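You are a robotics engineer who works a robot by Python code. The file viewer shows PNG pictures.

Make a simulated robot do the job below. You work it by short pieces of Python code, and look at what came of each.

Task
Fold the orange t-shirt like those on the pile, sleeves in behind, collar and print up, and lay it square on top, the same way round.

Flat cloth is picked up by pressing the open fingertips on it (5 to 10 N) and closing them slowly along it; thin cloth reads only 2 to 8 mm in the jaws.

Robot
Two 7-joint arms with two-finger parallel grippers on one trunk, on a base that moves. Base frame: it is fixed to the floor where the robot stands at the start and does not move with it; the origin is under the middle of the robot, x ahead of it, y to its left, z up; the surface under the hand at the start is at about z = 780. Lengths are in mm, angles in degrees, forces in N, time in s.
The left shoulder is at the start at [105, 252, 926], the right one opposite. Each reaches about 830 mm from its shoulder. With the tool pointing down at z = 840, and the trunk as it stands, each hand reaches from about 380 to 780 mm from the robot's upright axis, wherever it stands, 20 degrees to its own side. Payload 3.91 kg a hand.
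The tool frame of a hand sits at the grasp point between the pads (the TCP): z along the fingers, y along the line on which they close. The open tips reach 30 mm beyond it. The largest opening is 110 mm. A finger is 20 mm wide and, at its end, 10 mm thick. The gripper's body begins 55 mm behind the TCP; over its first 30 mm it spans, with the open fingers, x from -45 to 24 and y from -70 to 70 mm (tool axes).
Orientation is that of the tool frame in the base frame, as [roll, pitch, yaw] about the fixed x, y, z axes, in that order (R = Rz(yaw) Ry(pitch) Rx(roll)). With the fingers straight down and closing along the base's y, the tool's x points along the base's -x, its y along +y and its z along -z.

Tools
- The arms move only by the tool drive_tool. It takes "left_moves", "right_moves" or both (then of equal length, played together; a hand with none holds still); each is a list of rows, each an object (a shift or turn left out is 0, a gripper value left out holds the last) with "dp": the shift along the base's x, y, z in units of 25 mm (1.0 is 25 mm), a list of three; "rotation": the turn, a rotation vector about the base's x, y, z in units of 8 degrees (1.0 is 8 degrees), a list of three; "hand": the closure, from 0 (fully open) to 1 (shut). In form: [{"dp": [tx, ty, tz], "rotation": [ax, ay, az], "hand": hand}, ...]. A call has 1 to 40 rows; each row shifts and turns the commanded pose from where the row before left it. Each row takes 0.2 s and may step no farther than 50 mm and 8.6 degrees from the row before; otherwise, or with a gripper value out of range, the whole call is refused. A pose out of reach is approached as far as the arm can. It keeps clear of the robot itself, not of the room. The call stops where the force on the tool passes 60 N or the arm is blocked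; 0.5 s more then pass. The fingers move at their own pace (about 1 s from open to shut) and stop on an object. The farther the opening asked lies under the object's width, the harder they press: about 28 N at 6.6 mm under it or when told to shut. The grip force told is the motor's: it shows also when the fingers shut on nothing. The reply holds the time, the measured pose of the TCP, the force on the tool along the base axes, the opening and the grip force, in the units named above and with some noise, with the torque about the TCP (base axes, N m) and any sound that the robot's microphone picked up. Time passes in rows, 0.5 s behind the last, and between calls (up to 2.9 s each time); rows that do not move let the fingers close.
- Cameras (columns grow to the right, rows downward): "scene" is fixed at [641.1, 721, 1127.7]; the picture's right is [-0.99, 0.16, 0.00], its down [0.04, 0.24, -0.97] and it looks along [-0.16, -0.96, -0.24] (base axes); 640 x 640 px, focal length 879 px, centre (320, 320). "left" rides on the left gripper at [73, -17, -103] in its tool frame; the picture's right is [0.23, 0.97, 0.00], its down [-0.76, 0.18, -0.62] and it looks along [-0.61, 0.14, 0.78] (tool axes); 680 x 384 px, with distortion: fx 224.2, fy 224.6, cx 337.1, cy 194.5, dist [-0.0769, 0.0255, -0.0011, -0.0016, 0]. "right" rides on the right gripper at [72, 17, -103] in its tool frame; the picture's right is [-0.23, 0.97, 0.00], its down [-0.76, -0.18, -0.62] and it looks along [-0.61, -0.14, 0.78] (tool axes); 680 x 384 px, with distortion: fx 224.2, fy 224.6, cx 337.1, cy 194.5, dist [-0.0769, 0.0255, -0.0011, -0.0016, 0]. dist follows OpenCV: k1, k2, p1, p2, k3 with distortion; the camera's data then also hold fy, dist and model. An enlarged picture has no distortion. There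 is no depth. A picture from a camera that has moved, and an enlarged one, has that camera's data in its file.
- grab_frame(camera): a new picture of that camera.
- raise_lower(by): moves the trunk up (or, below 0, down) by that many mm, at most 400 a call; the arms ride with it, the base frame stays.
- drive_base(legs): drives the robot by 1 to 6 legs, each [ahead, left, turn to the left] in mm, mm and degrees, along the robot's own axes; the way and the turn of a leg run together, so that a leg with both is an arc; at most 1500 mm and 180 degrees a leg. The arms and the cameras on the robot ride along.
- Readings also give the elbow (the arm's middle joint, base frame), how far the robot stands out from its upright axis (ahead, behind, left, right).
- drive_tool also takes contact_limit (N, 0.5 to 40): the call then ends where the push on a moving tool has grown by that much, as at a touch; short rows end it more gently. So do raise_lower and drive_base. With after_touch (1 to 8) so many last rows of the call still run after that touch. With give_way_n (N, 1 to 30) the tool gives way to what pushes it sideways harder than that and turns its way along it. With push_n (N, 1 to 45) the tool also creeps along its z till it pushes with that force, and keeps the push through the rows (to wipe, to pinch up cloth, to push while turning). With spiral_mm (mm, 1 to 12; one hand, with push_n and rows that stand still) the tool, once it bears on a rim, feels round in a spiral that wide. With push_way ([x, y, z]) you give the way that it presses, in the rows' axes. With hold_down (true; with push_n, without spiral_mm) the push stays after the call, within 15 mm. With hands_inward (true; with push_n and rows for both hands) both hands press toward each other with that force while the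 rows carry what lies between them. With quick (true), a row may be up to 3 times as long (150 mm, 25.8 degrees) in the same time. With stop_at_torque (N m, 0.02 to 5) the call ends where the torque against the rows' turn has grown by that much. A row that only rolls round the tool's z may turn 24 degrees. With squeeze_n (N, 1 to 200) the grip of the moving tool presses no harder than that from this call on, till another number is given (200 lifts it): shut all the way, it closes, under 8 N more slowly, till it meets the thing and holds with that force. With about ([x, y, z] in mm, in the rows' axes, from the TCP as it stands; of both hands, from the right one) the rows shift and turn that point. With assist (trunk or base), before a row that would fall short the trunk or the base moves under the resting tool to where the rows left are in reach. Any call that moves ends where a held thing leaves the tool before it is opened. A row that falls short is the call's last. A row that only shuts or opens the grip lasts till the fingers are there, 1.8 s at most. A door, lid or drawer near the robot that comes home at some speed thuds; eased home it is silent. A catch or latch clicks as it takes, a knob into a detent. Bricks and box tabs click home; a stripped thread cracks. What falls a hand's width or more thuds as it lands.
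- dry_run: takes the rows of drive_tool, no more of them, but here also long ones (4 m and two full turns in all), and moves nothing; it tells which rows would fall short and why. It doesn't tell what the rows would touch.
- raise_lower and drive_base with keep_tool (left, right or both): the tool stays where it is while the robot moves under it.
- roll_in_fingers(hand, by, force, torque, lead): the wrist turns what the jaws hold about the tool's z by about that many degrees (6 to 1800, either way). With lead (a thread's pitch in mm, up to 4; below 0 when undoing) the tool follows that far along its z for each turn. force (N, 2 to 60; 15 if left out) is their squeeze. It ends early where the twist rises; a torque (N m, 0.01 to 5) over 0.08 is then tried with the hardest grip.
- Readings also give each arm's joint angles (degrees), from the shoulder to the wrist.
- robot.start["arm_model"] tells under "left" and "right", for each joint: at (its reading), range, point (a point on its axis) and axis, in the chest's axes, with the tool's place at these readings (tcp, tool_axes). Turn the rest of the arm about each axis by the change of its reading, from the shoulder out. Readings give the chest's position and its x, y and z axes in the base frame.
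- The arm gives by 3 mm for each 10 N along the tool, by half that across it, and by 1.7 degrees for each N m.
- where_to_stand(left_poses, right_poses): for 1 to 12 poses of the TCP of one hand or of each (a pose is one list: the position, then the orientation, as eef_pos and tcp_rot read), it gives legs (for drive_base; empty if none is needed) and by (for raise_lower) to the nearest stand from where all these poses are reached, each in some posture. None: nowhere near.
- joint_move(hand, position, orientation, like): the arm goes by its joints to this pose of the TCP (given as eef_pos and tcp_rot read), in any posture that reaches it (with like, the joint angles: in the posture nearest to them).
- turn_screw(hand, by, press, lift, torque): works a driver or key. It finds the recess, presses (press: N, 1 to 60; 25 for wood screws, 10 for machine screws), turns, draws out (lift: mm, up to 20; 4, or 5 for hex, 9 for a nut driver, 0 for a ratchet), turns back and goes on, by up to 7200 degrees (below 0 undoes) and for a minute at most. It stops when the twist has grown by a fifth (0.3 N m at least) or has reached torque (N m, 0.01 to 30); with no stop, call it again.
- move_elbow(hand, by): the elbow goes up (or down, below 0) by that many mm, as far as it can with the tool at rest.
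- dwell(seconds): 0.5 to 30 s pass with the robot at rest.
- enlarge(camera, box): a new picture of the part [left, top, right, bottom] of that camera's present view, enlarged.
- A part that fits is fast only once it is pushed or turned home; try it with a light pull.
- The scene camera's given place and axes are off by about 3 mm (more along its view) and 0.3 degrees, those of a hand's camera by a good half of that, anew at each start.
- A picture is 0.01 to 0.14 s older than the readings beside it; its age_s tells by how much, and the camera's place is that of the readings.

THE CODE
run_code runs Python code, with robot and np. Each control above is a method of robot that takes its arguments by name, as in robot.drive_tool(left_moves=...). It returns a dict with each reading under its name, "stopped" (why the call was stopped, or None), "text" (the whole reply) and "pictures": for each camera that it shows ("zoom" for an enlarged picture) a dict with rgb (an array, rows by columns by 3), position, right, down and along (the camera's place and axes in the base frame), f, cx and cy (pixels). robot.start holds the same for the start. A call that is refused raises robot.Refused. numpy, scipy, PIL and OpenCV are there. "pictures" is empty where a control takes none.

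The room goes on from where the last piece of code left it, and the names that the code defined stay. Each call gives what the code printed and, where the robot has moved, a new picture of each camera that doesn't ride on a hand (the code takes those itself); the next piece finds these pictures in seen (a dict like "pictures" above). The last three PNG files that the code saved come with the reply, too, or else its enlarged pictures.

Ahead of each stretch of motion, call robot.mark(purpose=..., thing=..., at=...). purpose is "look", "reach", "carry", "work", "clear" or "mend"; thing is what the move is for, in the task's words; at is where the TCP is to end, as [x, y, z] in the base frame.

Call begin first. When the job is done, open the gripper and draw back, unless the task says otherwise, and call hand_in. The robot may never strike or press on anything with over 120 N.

Request:
begin()

```text
The code runs in /workdir/runs/start0.
clock: 0.0
left_eef_pos: [396.3, 177.9, 1066.3]
left_tcp_rot: [-179.7, -0.3, -179.6]
left_ft_force: [0.0, 0.0, 0.0]
left_ft_torque: [0.0, 0.0, 0.0]
left_finger_gap: 110.2
left_grasp_force: 0.1
left_joint angles: [168.7, 38.6, -77.5, 102.8, 132.1, -115.2, 78.1]
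left_elbow: [317.0, 437.1, 1106.9]
right_eef_pos: [580.6, -195.1, 1038.9]
right_tcp_rot: [179.7, 0.1, 179.6]
right_ft_force: [0.0, 0.0, 0.0]
right_ft_torque: [0.0, 0.0, 0.0]
right_finger_gap: 110.2
right_grasp_force: 0.1
right_joint angles: [161.0, 26.6, -87.7, 67.3, -68.7, 114.8, -133.4]
right_elbow: [369.9, -374.2, 1088.9]
trunk travel left (down, up): [-187.0, 328.0]
robot x, y, heading: [1.2, 0.2, 0.0]
stands out: [630.0, 320.0, 510.0, 440.0]
chest position: [89.6, 0.0, 939.2]
chest axes: [[0.7688, 0.0, -0.6394], [0.0, 1.0, 0.0], [0.6394, 0.0, 0.7688]]
at 0 s; pictures: scene
```

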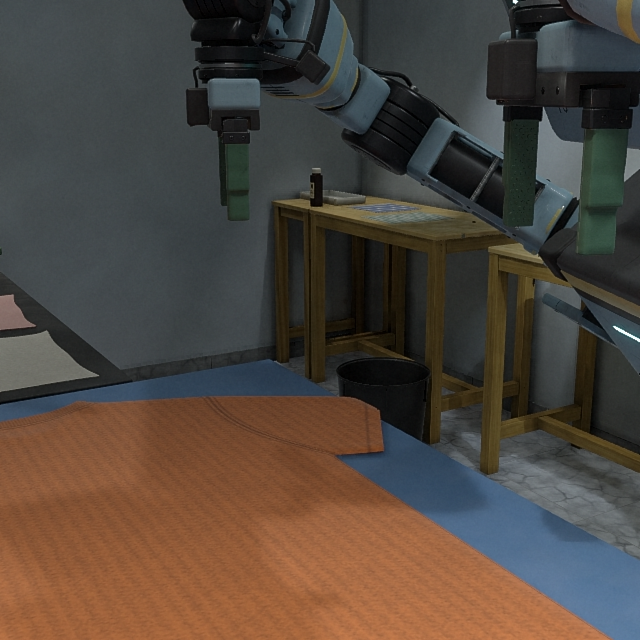

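```python
import numpy as np, cv2
from PIL import Image
print(robot.start.keys())
for k,v in robot.start.items():
    if k not in('pictures','text'): print(k,v)
L=robot.grab_frame(camera='left'); R=robot.grab_frame(camera='right')
for n,r in(('left',L),('right',R)):
    p=r['pictures'][n]
    print({k:v for k,v in p.items() if k!='rgb'})
    Image.fromarray(p['rgb']).resize((1360,768),Image.LANCZOS).save(n+'0.png')
```

```text
dict_keys(['stopped', 'text', 'clock', 'left_eef_pos', 'left_tcp_rot', 'left_ft_force', 'left_ft_torque', 'left_finger_gap', 'left_grasp_force', 'left_joint angles', 'left_elbow', 'right_eef_pos', 'right_tcp_rot', 'right_ft_force', 'right_ft_torque', 'right_finger_gap', 'right_grasp_force', 'right_joint angles', 'right_elbow', 'trunk travel left (down, up)', 'robot x, y, heading', 'stands out', 'chest position', 'chest axes', 'pictures', 'arm_model'])
stopped None
clock 0.0
left_eef_pos [396.3, 177.9, 1066.3]
left_tcp_rot [-179.7, -0.3, -179.6]
left_ft_force [0.0, 0.0, 0.0]
left_ft_torque [0.0, 0.0, 0.0]
left_finger_gap 110.2
left_grasp_force 0.1
left_joint angles [168.7, 38.6, -77.5, 102.8, 132.1, -115.2, 78.1]
left_elbow [317.0, 437.1, 1106.9]
right_eef_pos [580.6, -195.1, 1038.9]
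right_tcp_rot [179.7, 0.1, 179.6]
right_ft_force [0.0, 0.0, 0.0]
right_ft_torque [0.0, 0.0, 0.0]
right_finger_gap 110.2
right_grasp_force 0.1
right_joint angles [161.0, 26.6, -87.7, 67.3, -68.7, 114.8, -133.4]
right_elbow [369.9, -374.2, 1088.9]
trunk travel left (down, up) [-187.0, 328.0]
robot x, y, heading [1.2, 0.2, 0.0]
stands out [630.0, 320.0, 510.0, 440.0]
chest position [89.6, 0.0, 939.2]
chest axes [[0.7688, 0.0, -0.6394], [0.0, 1.0, 0.0], [0.6394, 0.0, 0.7688]]
arm_model {'left': {'at': [168.73, 38.6, -77.51, 102.81, 132.13, -115.16, 78.1], 'range': [[-66.0, 170.0], [-23.0, 147.0], [-147.0, 147.0], [2.0, 144.0], [-164.0, 164.0], [-115.0, 115.0], [-172.0, 172.0]], 'point': [[20.0, 182.0, 0.0], [20.0, 252.0, 0.0], [35.2, 314.3, 76.5], [68.0, 436.7, 274.3], [59.6, 363.2, 345.6], [33.6, 178.8, 440.3], [68.5, 178.6, 397.9]], 'axis': [[0.0, -1.0, 0.0], [-0.9807, 0.0, 0.1954], [-0.1527, -0.6239, -0.7665], [0.9839, -0.169, -0.0584], [0.1246, 0.8824, -0.4538], [-0.7551, -0.2124, -0.6203], [-0.6356, 0.005, 0.772]], 'slides': [False, False, False, False, False, False, False], 'tcp': [154.4, 177.9, 293.7], 'tool_axes': [[-0.772, -0.0063, -0.6356], [-0.0017, 1.0, -0.0079], [0.6356, -0.005, -0.772]]}, 'right': {'at': [160.98, 26.56, -87.71, 67.31, -68.74, 114.82, -133.42], 'range': [[-66.0, 170.0], [-23.0, 147.0], [-147.0, 147.0], [2.0, 144.0], [-164.0, 164.0], [-115.0, 115.0], [-172.0, 172.0]], 'point': [[20.0, -182.0, 0.0], [20.0, -252.0, 0.0], [49.1, -296.6, 84.4], [120.2, -374.0, 294.5], [147.9, -332.6, 384.4], [192.2, -196.4, 536.5], [227.4, -196.1, 494.2]], 'axis': [[0.0, -1.0, 0.0], [0.9454, 0.0, -0.3258], [0.2915, -0.4471, 0.8457], [-0.9505, -0.0357, 0.3087], [0.212, 0.6521, 0.7279], [-0.5565, 0.6928, -0.4586], [0.6402, 0.0057, -0.7682]], 'slides': [False, False, False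, False, False, False, False], 'tcp': [313.8, -195.3, 390.5], 'tool_axes': [[-0.7682, 0.0077, -0.6402], [0.0022, 1.0, 0.0093], [0.6402, 0.0057, -0.7682]]}}
{'position': array([ 323.4,  160.9, 1169.7]), 'right': array([-0.2323,  0.9727, -0.0055]), 'down': array([0.7637, 0.1859, 0.6183]), 'along': array([ 0.6024,  0.1395, -0.786 ]), 'f': 224.2, 'cx': 337.1, 'cy': 194.5, 'fy': 224.6, 'dist': array([-0.0769,  0.0255, -0.0011, -0.0016,  0.    ]), 'model': 'radial', 'age_s': 0.112}
{'position': array([ 508.5, -178.4, 1141.5]), 'right': array([0.2362, 0.9717, 0.0041]), 'down': array([ 0.7591, -0.1872,  0.6235]), 'along': array([ 0.6066, -0.1441, -0.7818]), 'f': 224.2, 'cx': 337.1, 'cy': 194.5, 'fy': 224.6, 'dist': array([-0.0769,  0.0255, -0.0011, -0.0016,  0.    ]), 'model': 'radial', 'age_s': 0.119}
at 0 s; pictures: left0.png, right0.png
```

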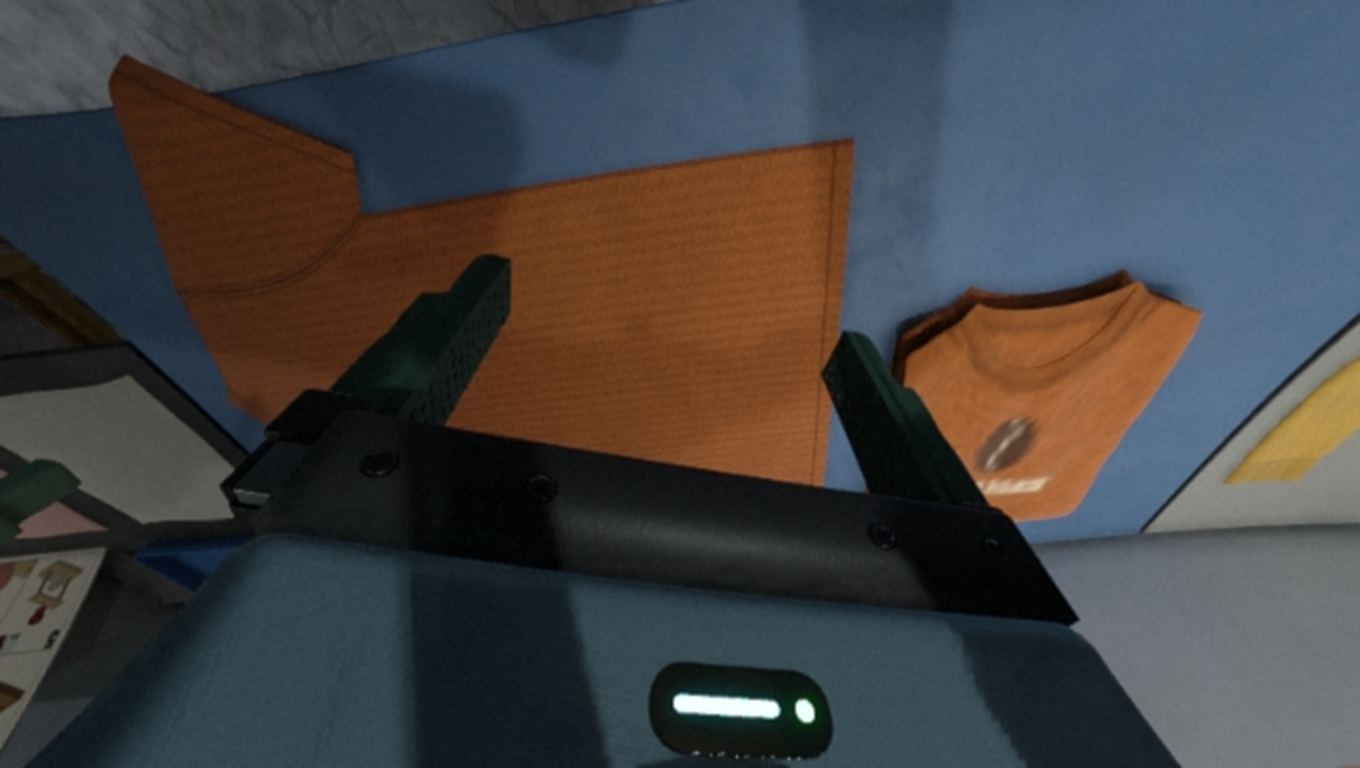

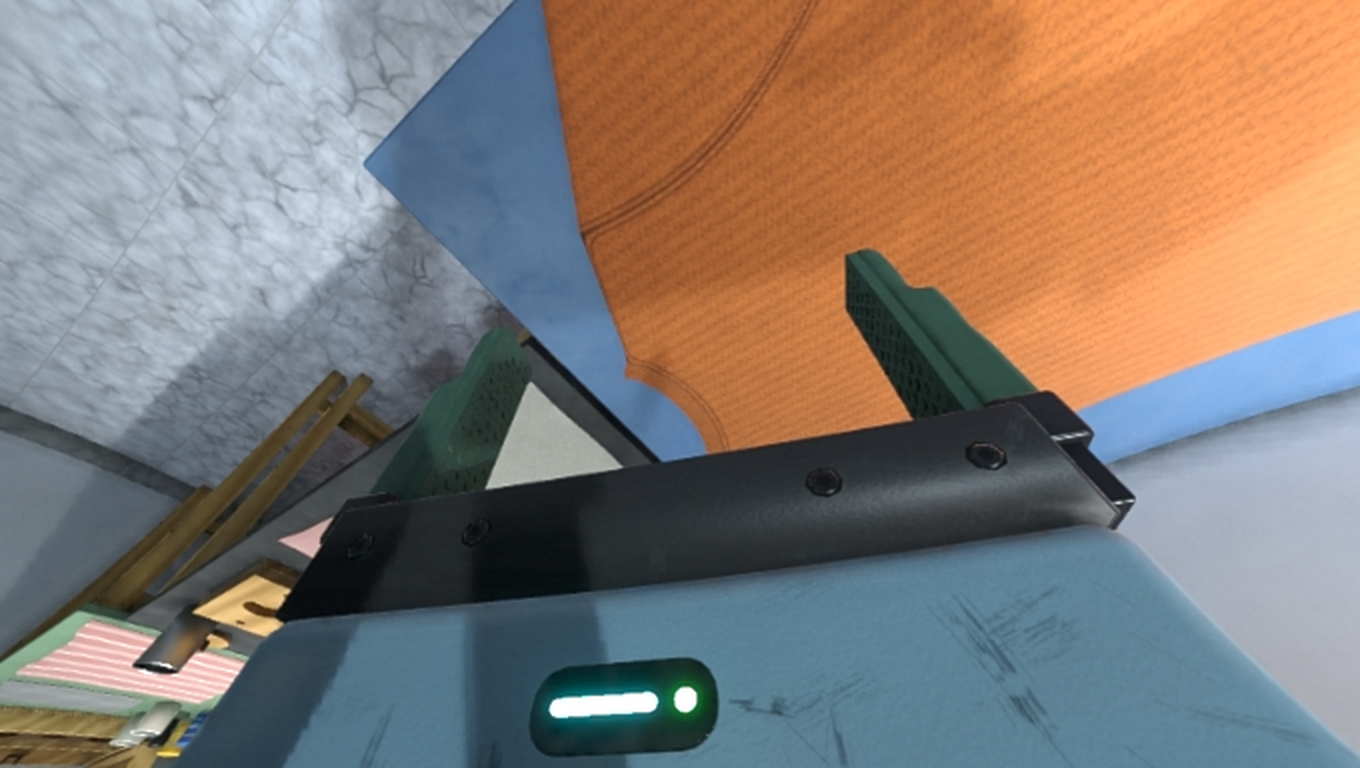

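```python
def proj(p,P):
    P=np.asarray(P,float); d=P-np.array(p['position'])
    z=d@np.array(p['along']); x=d@np.array(p['right'])/z; y=d@np.array(p['down'])/z
    r2=x*x+y*y
    if p.get('dist') is not None:
        k1,k2,p1,p2,k3=p['dist']; s=1+k1*r2+k2*r2**2+k3*r2**3
        x,y=x*s+2*p1*x*y+p2*(r2+2*x*x), y*s+p1*(r2+2*y*y)+2*p2*x*y
    u=p['f']*x+p['cx']; v=p.get('fy',p['f'])*y+p['cy']
    bad=(z<=1)|(r2>6)
    return np.where(bad,-1e4,u),np.where(bad,-1e4,v)
def ray(p,u,v):
    K=np.array([[p['f'],0,p['cx']],[0,p.get('fy',p['f']),p['cy']],[0,0,1.]])
    D=np.array(p['dist'],float) if p.get('dist') is not None else np.zeros(5)
    x,y=cv2.undistortPointsIter(np.array([[[u,v]]],float),K,D,None,None,(3,100,1e-9))[0,0]
    d=np.array(p['along'])+x*np.array(p['right'])+y*np.array(p['down'])
    return np.array(p['position']),d/np.linalg.norm(d)
def hit(p,u,v,z=780):
    o,d=ray(p,u,v); return o+d*(z-o[2])/d[2]
def ortho(p,z=780,xr=(200,1100),yr=(-600,900),s=1.0,grid=100,gain=1.0):
    # picture: up=+x, left=+y
    xs=np.arange(xr[1],xr[0],-1/s); ys=np.arange(yr[1],yr[0],-1/s)
    X,Y=np.meshgrid(xs,ys,indexing='ij')
    u,v=proj(p,np.stack([X,Y,np.full_like(X,z)],-1))
    im=cv2.remap(p['rgb'],u.astype(np.float32),v.astype(np.float32),cv2.INTER_CUBIC)
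    im=np.clip(im*float(gain),0,255).astype(np.uint8)
    if grid:
        ov=im.copy()
        for x in range(int(np.ceil(xr[0]/grid))*grid,xr[1]+1,grid):
            r=int((xr[1]-x)*s); cv2.line(ov,(0,r),(im.shape[1],r),(255,255,255),1)
        for y in range(int(np.ceil(yr[0]/grid))*grid,yr[1]+1,grid):
            c=int((yr[1]-y)*s); cv2.line(ov,(c,0),(c,im.shape[0]),(255,255,255),1)
        im=cv2.addWeighted(ov,.3,im,.7,0)
        for x in range(int(np.ceil(xr[0]/grid))*grid,xr[1]+1,grid):
            cv2.putText(im,str(x),(2,int((xr[1]-x)*s)-2),0,.45,(255,255,0),1)
        for y in range(int(np.ceil(yr[0]/grid))*grid,yr[1]+1,grid):
            cv2.putText(im,str(y),(int((yr[1]-y)*s)+2,12),0,.45,(0,255,255),1)
    return im
def save(im,n): Image.fromarray(im).save(n)
pL0=L['pictures']['left']; pR0=R['pictures']['right']; pS0=robot.start['pictures']['scene']
save(ortho(pL0,gain=1.5),'oL.png'); save(ortho(pR0),'oR.png'); save(ortho(pS0),'oS.png')
```

```text
at 0 s; pictures: oL.png, oR.png, oS.png
```

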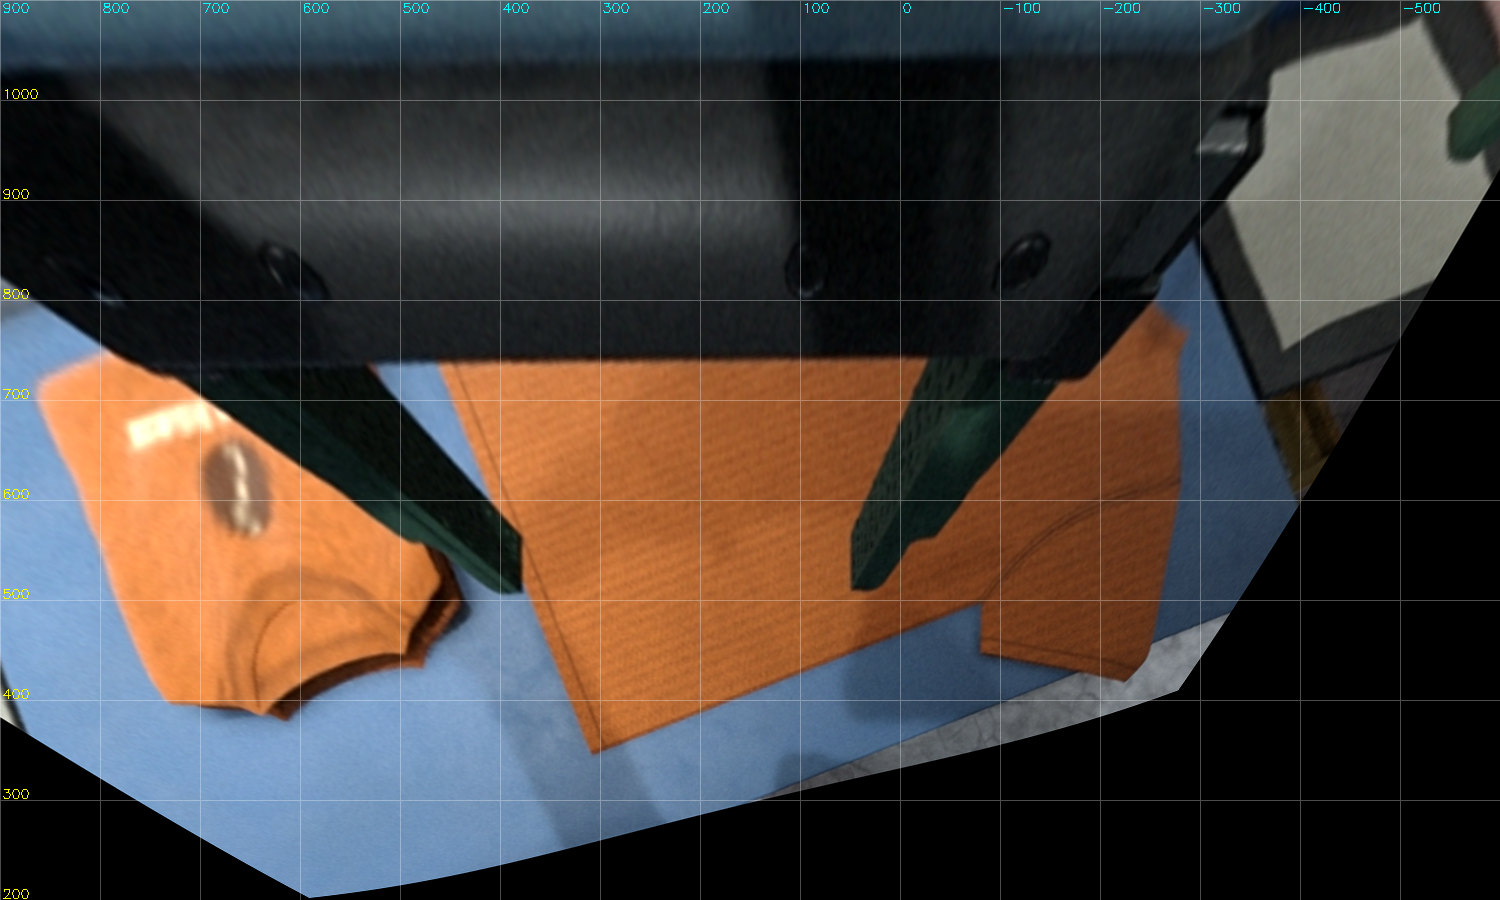

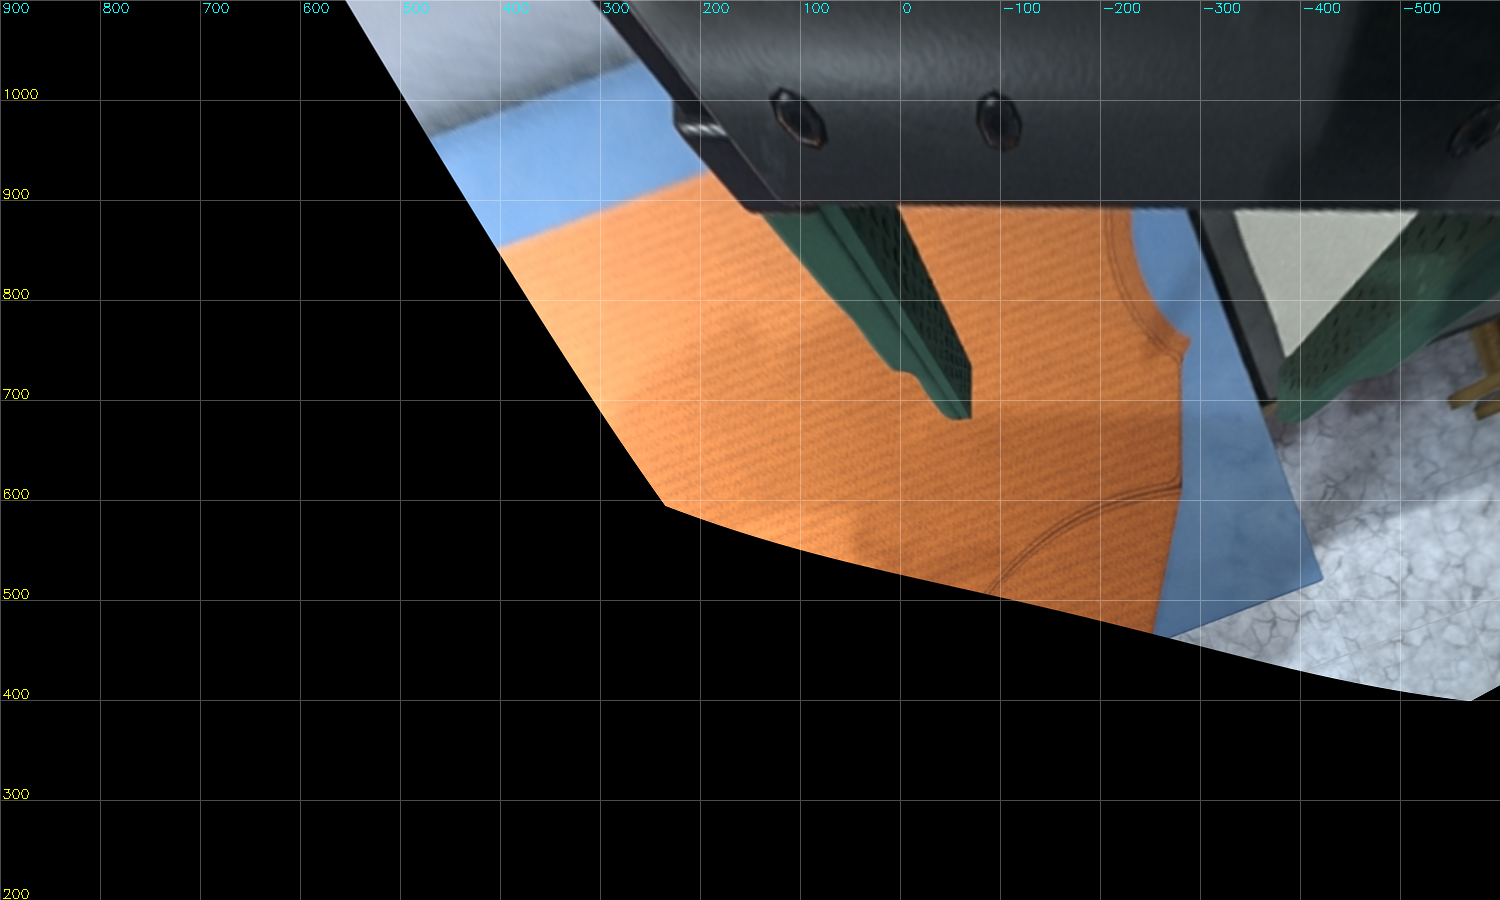

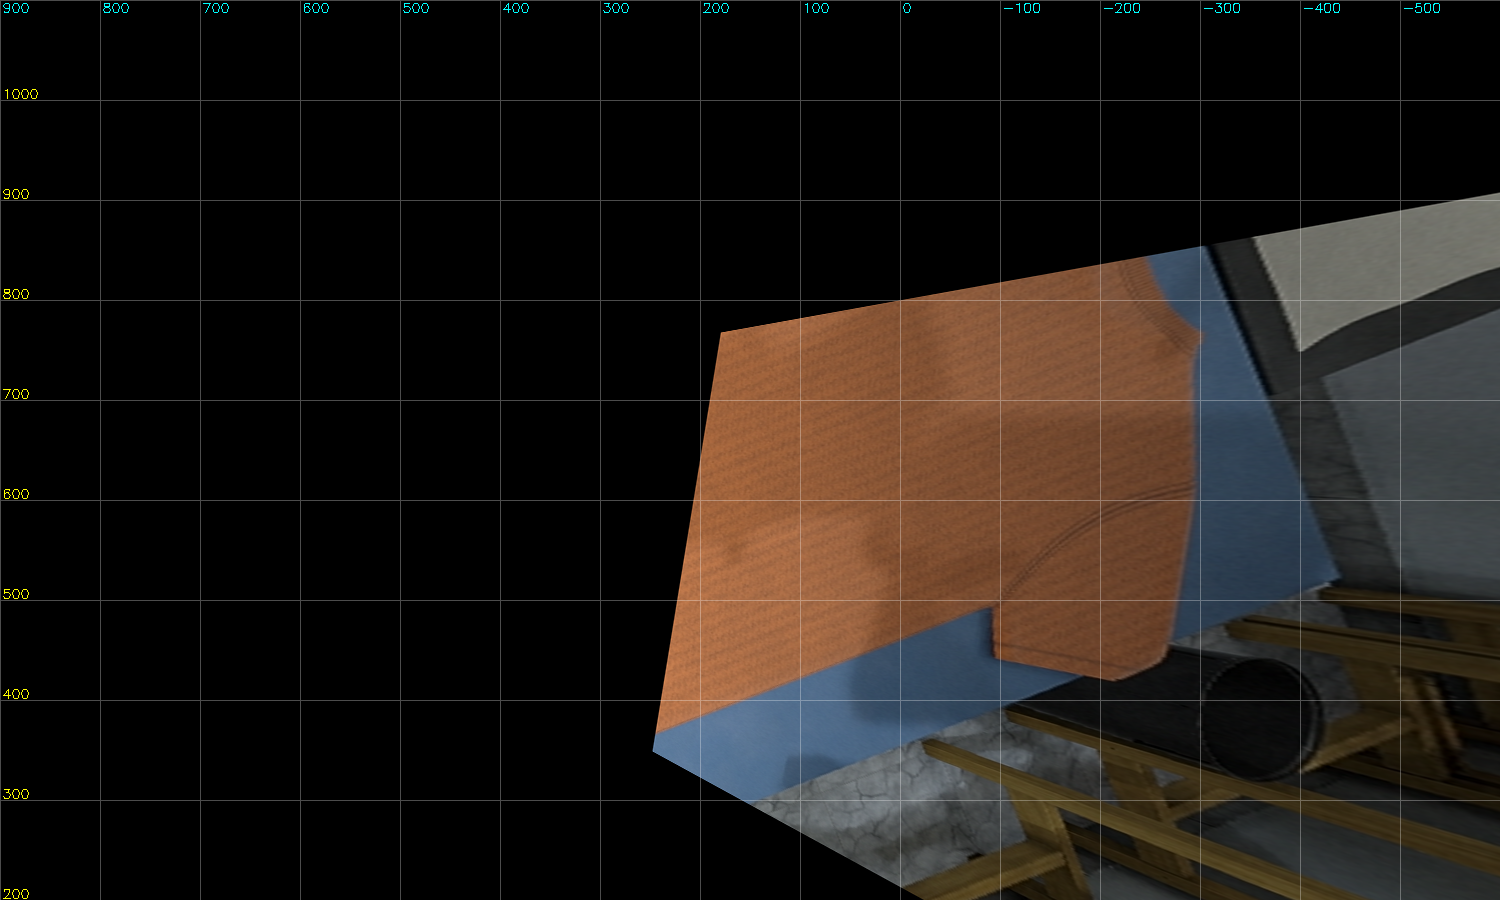

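```python
z1=robot.enlarge(camera='left',box=[430,120,620,280])['pictures']['zoom']
print({k:v for k,v in z1.items() if k!='rgb'}, z1['rgb'].shape)
save(np.clip(z1['rgb']*1.4,0,255).astype(np.uint8),'z1.png')
th=np.radians(21.4)
def torth(p,z=780,ar=(250,1250),br=(-650,900),s=1.0,grid=100,gain=1.0):
    # table frame: a ahead (away), b left ; picture up=+a, left=+b
    As=np.arange(ar[1],ar[0],-1/s); Bs=np.arange(br[1],br[0],-1/s)
    A,B=np.meshgrid(As,Bs,indexing='ij')
    X=A*np.cos(th)-B*np.sin(th); Y=A*np.sin(th)+B*np.cos(th)
    u,v=proj(p,np.stack([X,Y,np.full_like(X,z)],-1))
    im=cv2.remap(p['rgb'],u.astype(np.float32),v.astype(np.float32),cv2.INTER_CUBIC)
    im=np.clip(im*float(gain),0,255).astype(np.uint8)
    if grid:
        ov=im.copy()
        aa=range(int(np.ceil(ar[0]/grid))*grid,ar[1]+1,grid); bb=range(int(np.ceil(br[0]/grid))*grid,br[1]+1,grid)
        for x in aa:
            r=int((ar[1]-x)*s); cv2.line(ov,(0,r),(im.shape[1],r),(255,255,255),1)
        for y in bb:
            c=int((br[1]-y)*s); cv2.line(ov,(c,0),(c,im.shape[0]),(255,255,255),1)
        im=cv2.addWeighted(ov,.3,im,.7,0)
        for x in aa: cv2.putText(im,str(x),(2,int((ar[1]-x)*s)-2),0,.45,(255,255,0),1)
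        for y in bb: cv2.putText(im,str(y),(int((br[1]-y)*s)+2,12),0,.45,(0,255,255),1)
    return im
def T(P): P=np.asarray(P,float); return np.array([P[0]*np.cos(th)+P[1]*np.sin(th),-P[0]*np.sin(th)+P[1]*np.cos(th),P[2]])
def W(P): P=np.asarray(P,float); return np.array([P[0]*np.cos(th)-P[1]*np.sin(th),P[0]*np.sin(th)+P[1]*np.cos(th),P[2]])
save(torth(pL0,gain=1.4),'oL.png'); save(torth(pR0),'oR.png')
```

```text
{'position': array([ 323.4,  160.9, 1169.7]), 'right': array([-0.2323,  0.9727, -0.0055]), 'down': array([0.7637, 0.1859, 0.6183]), 'along': array([ 0.6024,  0.1395, -0.786 ]), 'f': 509.3, 'cx': -109.9, 'cy': 177.9, 'age_s': 0.112} (385, 680, 3)
at 0 s; pictures: z1.png, oL.png, oR.png
```

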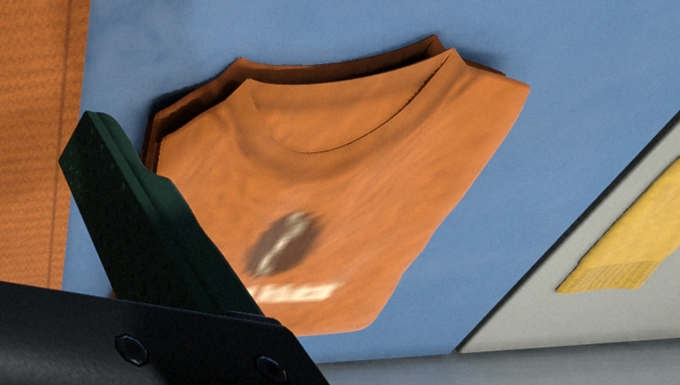

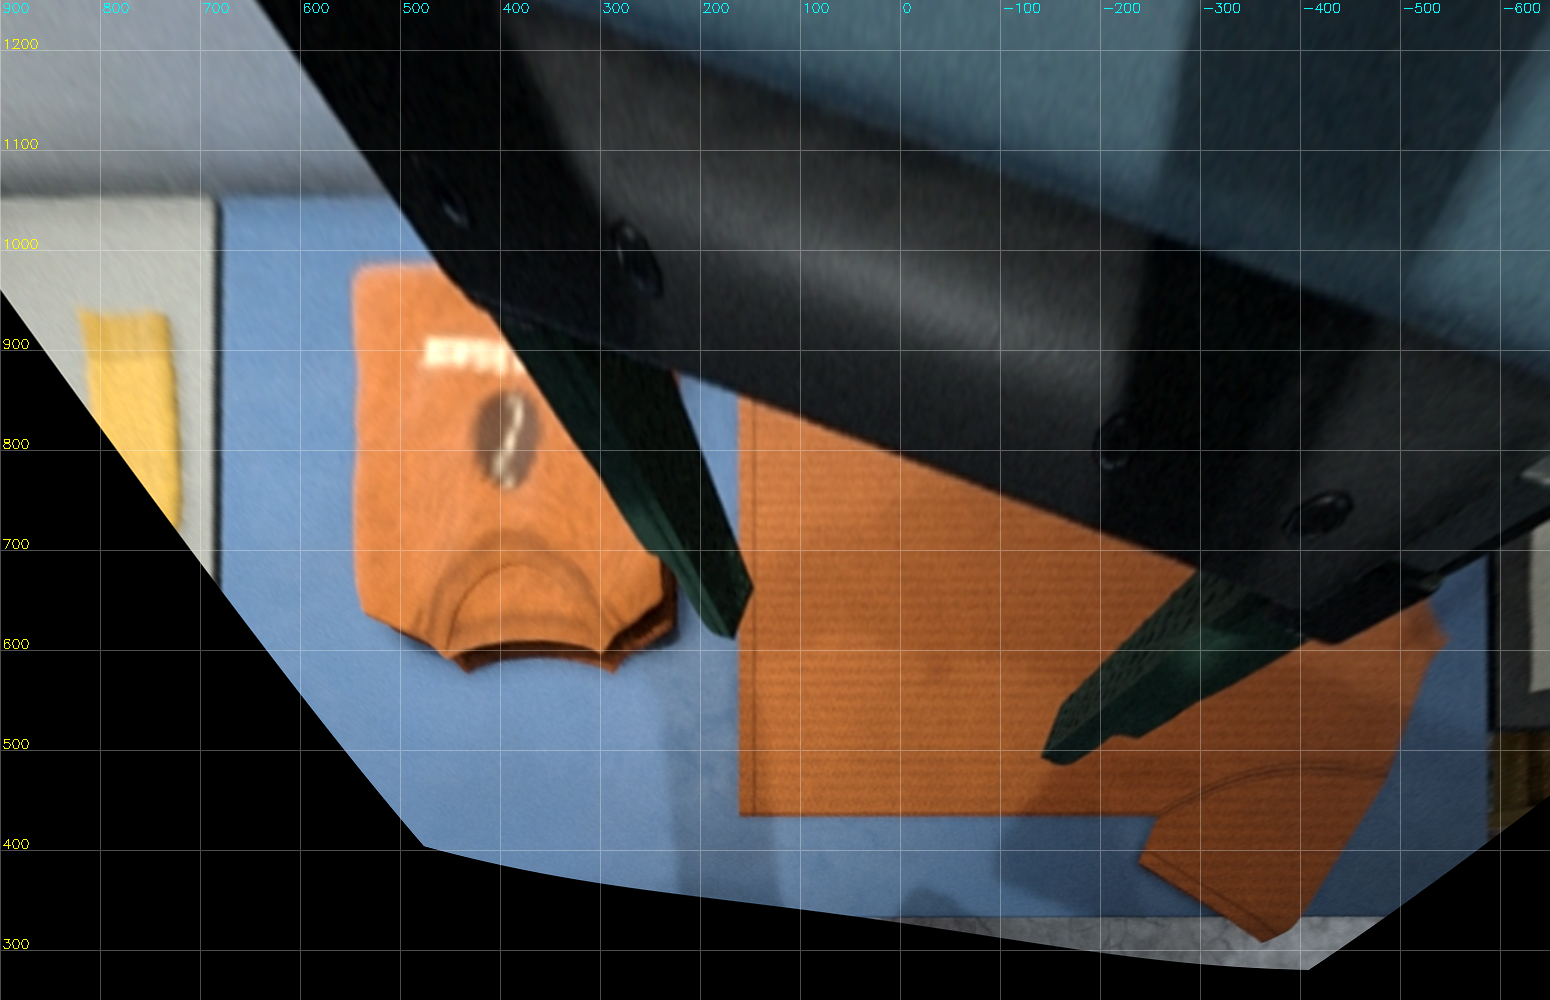

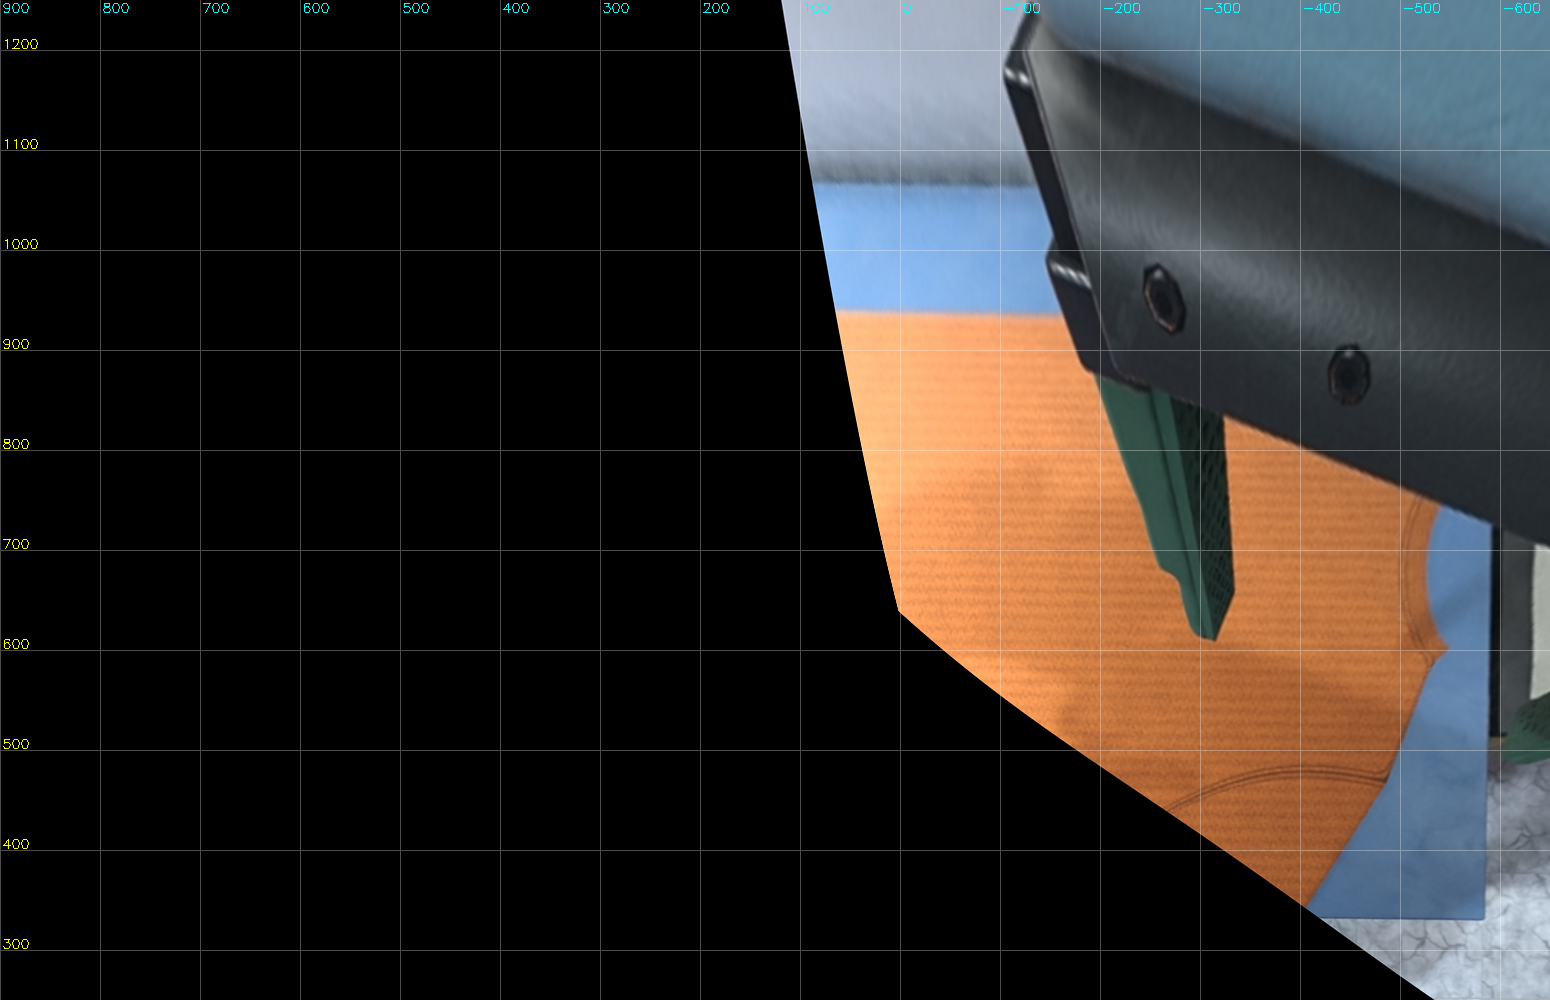

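```python
z2=robot.enlarge(camera='scene',box=[280,370,420,480])['pictures']['zoom']
save(z2['rgb'],'z2.png')
z3=robot.enlarge(camera='left',box=[440,125,550,190])['pictures']['zoom']
save(np.clip(cv2.resize(z3['rgb'],None,fx=2,fy=2,interpolation=cv2.INTER_CUBIC)*1.6,0,255).astype(np.uint8),'z3.png')
save(torth(z1,z=815,ar=(500,1000),br=(150,600),s=2,grid=50,gain=1.4),'z1o.png')
from scipy.spatial.transform import Rotation as Rot
def Rdown(yaw=0,tiltA=0,tiltB=0):
    # tool down, closing along table b when yaw=0; tiltA>0: fingertips point toward +a ; tiltB>0: tips toward +b
    R0=Rot.from_euler('xyz',[180,0,180],degrees=True)
    return Rot.from_euler('z',th)*Rot.from_euler('x',tiltB,degrees=True)*Rot.from_euler('y',-tiltA,degrees=True)*Rot.from_euler('z',yaw,degrees=True)*R0
def pose(P,R): return [float(x) for x in list(W(P))+list(R.as_euler('xyz',degrees=True))]
for a,t in[(800,0),(900,0),(900,30),(1000,0),(1000,30),(1000,45)]:
    r=robot.where_to_stand(left_poses=[pose([min(a,920),140,810],Rdown(0,t))],right_poses=[pose([a,-350,810],Rdown(0,t))])
    print(a,t,r['text'])
```

```text
800 0 legs: [[225.0, 75.0, 0.0], [0.0, 0.0, 15.0]]
by: 100.0
900 0 legs: [[300.0, 0.0, 0.0], [0.0, 0.0, 15.0]]
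by: 200.0
900 30 legs: [[225.0, 150.0, 0.0], [0.0, 0.0, 15.0]]
by: 100.0
1000 0 legs: None
by: None
1000 30 legs: [[300.0, -75.0, 0.0], [0.0, 0.0, 30.0]]
by: 100.0
1000 45 legs: [[300.0, -75.0, 0.0], [0.0, 0.0, 30.0]]
by: 100.0
at 0 s; pictures: scene, z2.png, z3.png, z1o.png
```

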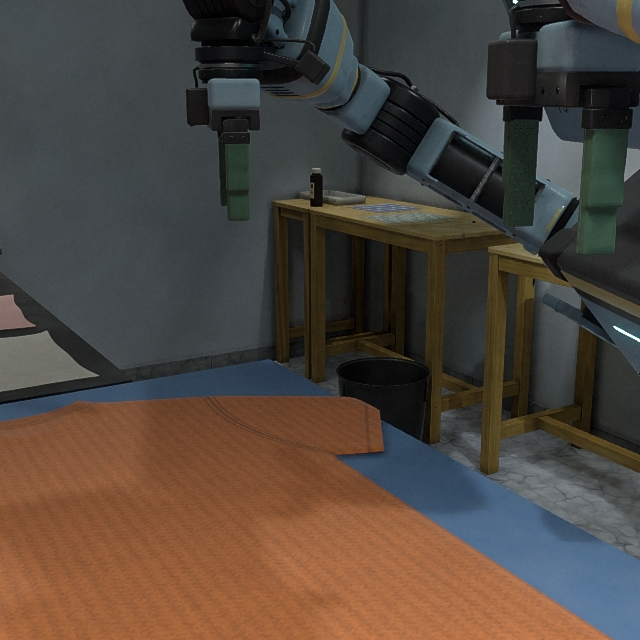

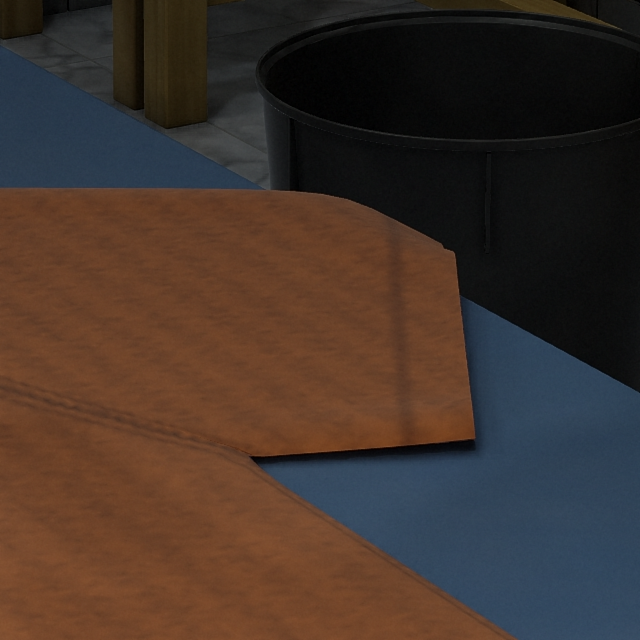

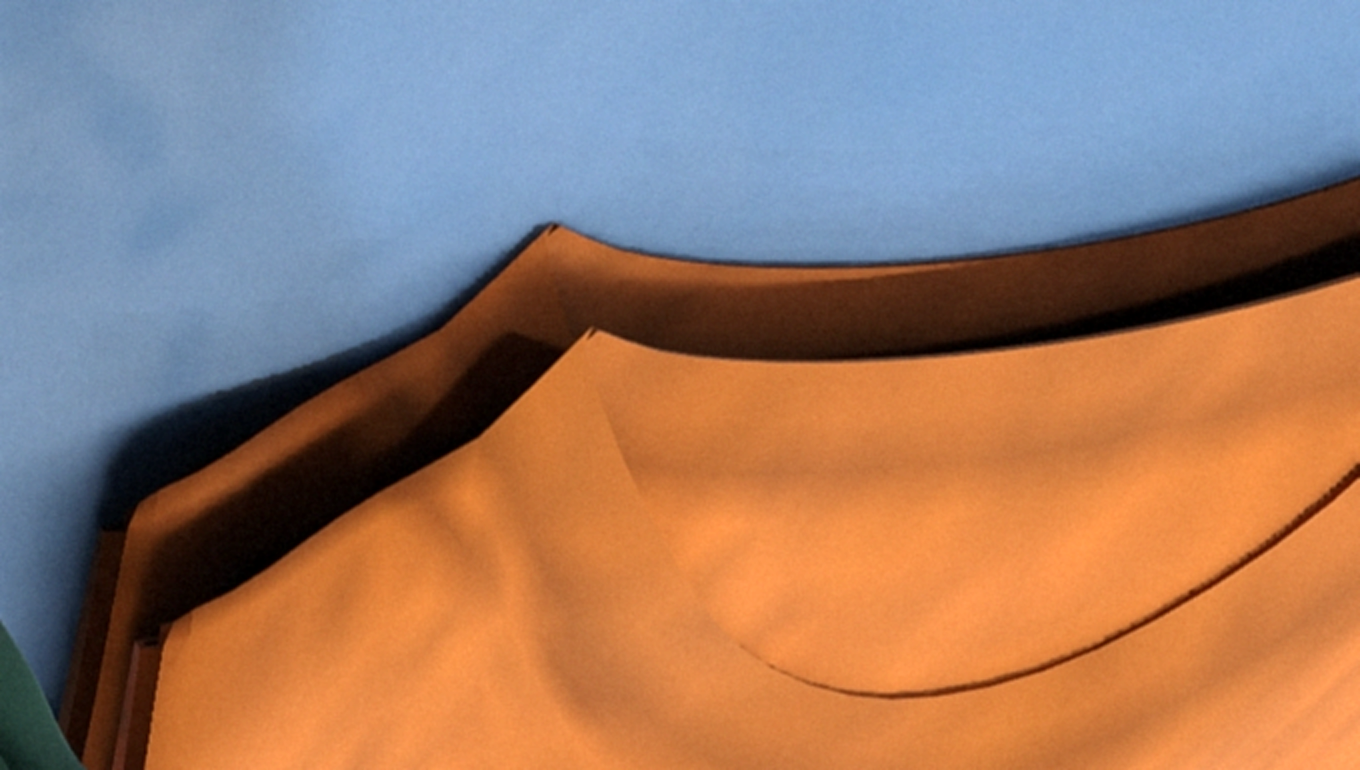

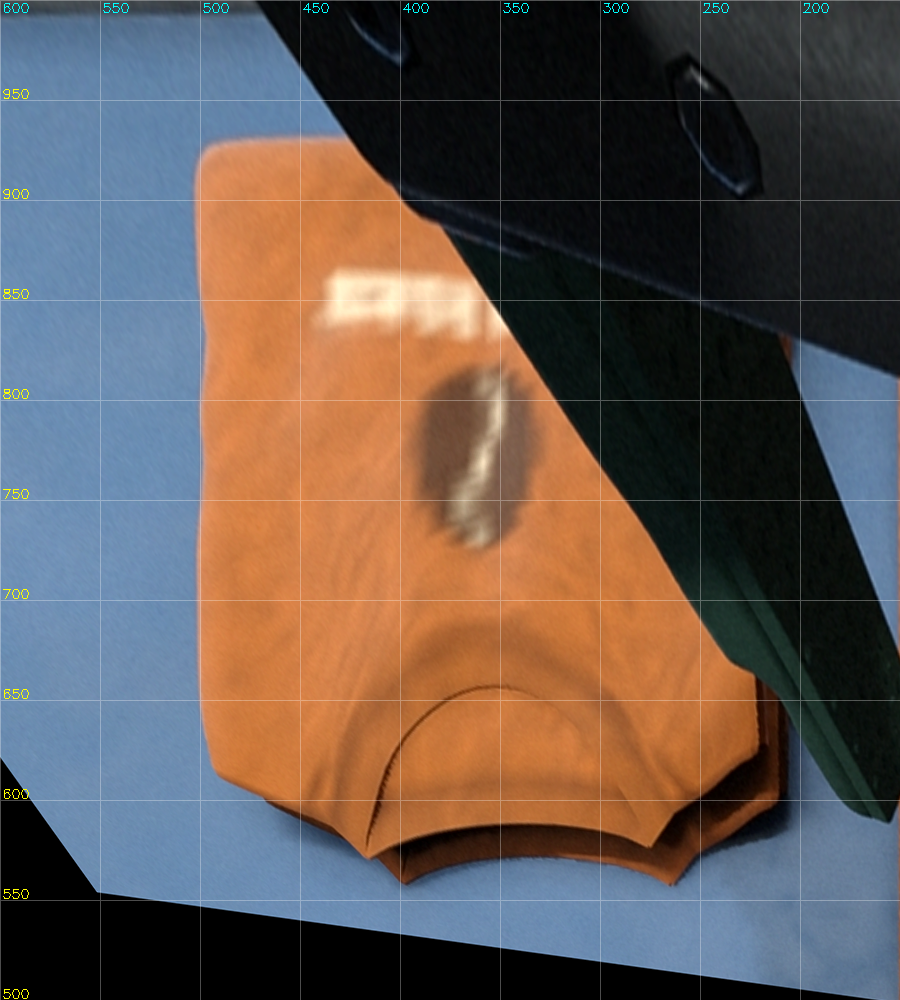

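```python
from scipy.optimize import least_squares
AM=robot.start['arm_model']
def fk(h,q):
    m=AM[h]; Rm=np.eye(3); t=np.zeros(3); pts=[]
    for i in range(7):
        ax=np.array(m['axis'][i]); p=np.array(m['point'][i])
        pts.append(Rm@p+t)
        Ri=Rot.from_rotvec(ax/np.linalg.norm(ax)*np.radians(q[i]-m['at'][i])).as_matrix()
        t=Rm@(p-Ri@p)+t; Rm=Rm@Ri
    return Rm@np.array(m['tcp'])+t, Rm@np.array(m['tool_axes']).T, pts
cp=np.array(robot.start['chest position']); ca=np.array(robot.start['chest axes']).T
for h in('left','right'):
    p,Rm,pts=fk(h,AM[h]['at']); print(ca@p+cp, np.round(ca@Rm,2), ca@pts[3]+cp)
def ik(h,P,Rw,cp,ca,q0):
    rg=np.array(AM[h]['range']); lo=rg[:,0]+3; hi=rg[:,1]-3
    Pt=ca.T@(np.array(P)-cp); Rt=ca.T@Rw
    q0=np.clip(q0,lo+.1,hi-.1)
    def f(q):
        p,Rm,_=fk(h,q)
        return np.r_[p-Pt,Rot.from_matrix(Rm@Rt.T).as_rotvec()*300,(q-q0)*0.01]
    s=least_squares(f,q0,bounds=(lo,hi),max_nfev=60)
    e=f(s.x); return s.x,np.linalg.norm(e[:3]),np.degrees(np.linalg.norm(e[3:6])/300)
Rz=lambda d:Rot.from_euler('z',d,degrees=True).as_matrix()
def chest_at(a,b,hd=21.4,cpl=None,cal=None):
    cpl=cp if cpl is None else cpl; cal=ca if cal is None else cal
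    return W([a,b,0])+Rz(hd)@cpl, Rz(hd)@cal
c,A=chest_at(0,-100)
for h,pts in(('left',[(445,145,808),(540,145,900),(630,145,815)]),('right',[(360,-360,808),(540,-360,980),(715,-360,815)])):
    for yaw in(-90,-45,0,45,90):
        q=np.array(AM[h]['at']); out=[]
        for P in pts:
            q,e,er=ik(h,W(P),Rdown(yaw).as_matrix(),c,A,q); out.append((q.round().astype(int).tolist(),round(e),round(er)))
        print(h,yaw,out)
for yl,yr in((0,0),(-90,90),(90,-90)):
    r=robot.where_to_stand(left_poses=[pose(P,Rdown(yl)) for P in[(445,145,808),(540,145,900),(630,145,815)]],right_poses=[pose(P,Rdown(yr)) for P in[(360,-360,808),(540,-360,980),(715,-360,815)]])
    print(r['text'])
```

```text
[ 396.0945  177.9    1066.2732] [[-1.   -0.01 -0.  ]
 [-0.01  1.   -0.  ]
 [ 0.   -0.   -1.  ]] [ 317.26582  436.7     1106.60264]
[ 580.53514 -195.3     1038.77268] [[-1.    0.01  0.  ]
 [ 0.01  1.    0.01]
 [-0.    0.01 -1.  ]] [ 370.31306 -374.      1088.75572]
left -90 [([141, 58, -89, 125, 101, -95, -22], 0, 0), ([147, 46, -86, 98, 105, -105, -35], 0, 0), ([139, 37, -91, 79, 96, -96, -48], 0, 0)]
left -45 [([143, 58, -91, 125, 101, -94, 23], 0, 0), ([149, 46, -88, 98, 106, -104, 9], 0, 0), ([140, 37, -93, 79, 97, -95, -3], 0, 0)]
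left 0 [([145, 58, -93, 125, 102, -93, 68], 0, 0), ([150, 46, -90, 98, 107, -102, 54], 0, 0), ([141, 37, -95, 79, 99, -94, 42], 0, 0)]
left 45 [([147, 58, -96, 125, 102, -92, 112], 0, 0), ([152, 46, -92, 98, 108, -101, 99], 0, 0), ([142, 37, -97, 79, 100, -93, 87], 0, 0)]
left 90 [([149, 57, -99, 125, 103, -90, 157], 0, 0), ([154, 46, -95, 98, 109, -100, 143], 0, 0), ([144, 37, -99, 79, 101, -92, 132], 0, 0)]
right -90 [([155, 67, -100, 141, -74, 91, -17], 5, 1), ([162, 43, -94, 89, -66, 108, -41], 0, 0), ([141, 22, -102, 45, -77, 93, -68], 0, 0)]
right -45 [([152, 67, -97, 141, -74, 92, -61], 5, 1), ([160, 43, -91, 89, -68, 109, -86], 0, 0), ([141, 22, -99, 45, -79, 93, -113], 0, 0)]
right 0 [([149, 67, -94, 141, -74, 93, -106], 5, 1), ([158, 43, -89, 89, -69, 111, -130], 0, 0), ([140, 22, -97, 45, -81, 94, -158], 0, 0)]
right 45 [([146, 67, -90, 141, -74, 94, -151], 5, 1), ([154, 44, -83, 93, -71, 112, -169], 13, 2), ([139, 34, -93, 78, -90, 90, -169], 65, 14)]
right 90 [([121, 50, -60, 141, -73, 112, -169], 52, 9), ([144, 42, -66, 116, -69, 112, -169], 129, 22), ([167, 26, -144, 107, -103, 43, -169], 122, 36)]
legs: [[75.0, 150.0, 0.0], [0.0, 0.0, 30.0]]
by: 100.0
legs: [[75.0, 150.0, 0.0], [0.0, 0.0, 30.0]]
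by: 0.0
legs: [[75.0, 150.0, 0.0], [0.0, 0.0, 30.0]]
by: 0.0
at 0 s; pictures: scene
```

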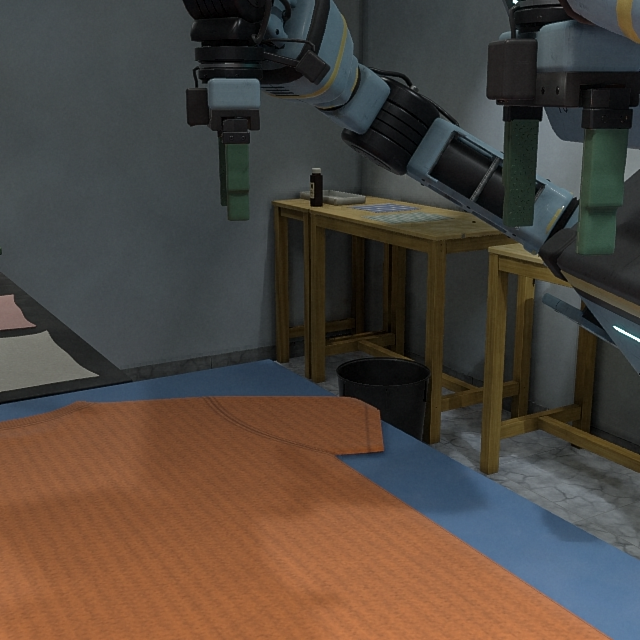

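```python
robot.mark(purpose='reach',thing='orange t-shirt, near sleeve and hem corner',at=[float(x) for x in W([360,-360,810])])
r=robot.raise_lower(by=150); print(r['text'])
S=r
```

```text
clock: 0.6
left_eef_pos: [396.3, 177.9, 1066.3]
left_tcp_rot: [-179.7, -0.3, -179.6]
left_ft_force: [-0.1, 0.0, 0.0]
left_ft_torque: [0.0, -0.01, 0.0]
left_finger_gap: 110.2
left_grasp_force: 0.0
left_joint angles: [168.7, 38.6, -77.5, 102.8, 132.1, -115.2, 78.1]
left_elbow: [317.1, 436.9, 1106.0]
right_eef_pos: [580.7, -195.1, 1038.8]
right_tcp_rot: [179.7, 0.0, 179.6]
right_ft_force: [0.0, 0.0, 0.0]
right_ft_torque: [0.0, 0.0, 0.0]
right_finger_gap: 110.2
right_grasp_force: 0.0
right_joint angles: [161.0, 26.6, -87.7, 67.3, -68.7, 114.8, -133.4]
right_elbow: [369.9, -374.2, 1088.9]
trunk travel left (down, up): [-187.0, 328.0]
robot x, y, heading: [1.2, 0.2, 0.0]
stands out: [630.0, 320.0, 510.0, 440.0]
chest position: [89.6, 0.0, 939.2]
chest axes: [[0.7688, 0.0, -0.6394], [0.0, 1.0, 0.0], [0.6394, 0.0, 0.7688]]
stops so far: 1
stopped: the arm was blocked (arm near the robot's body); the commanded pose is now the measured one
at 1 s; pictures: scene
```

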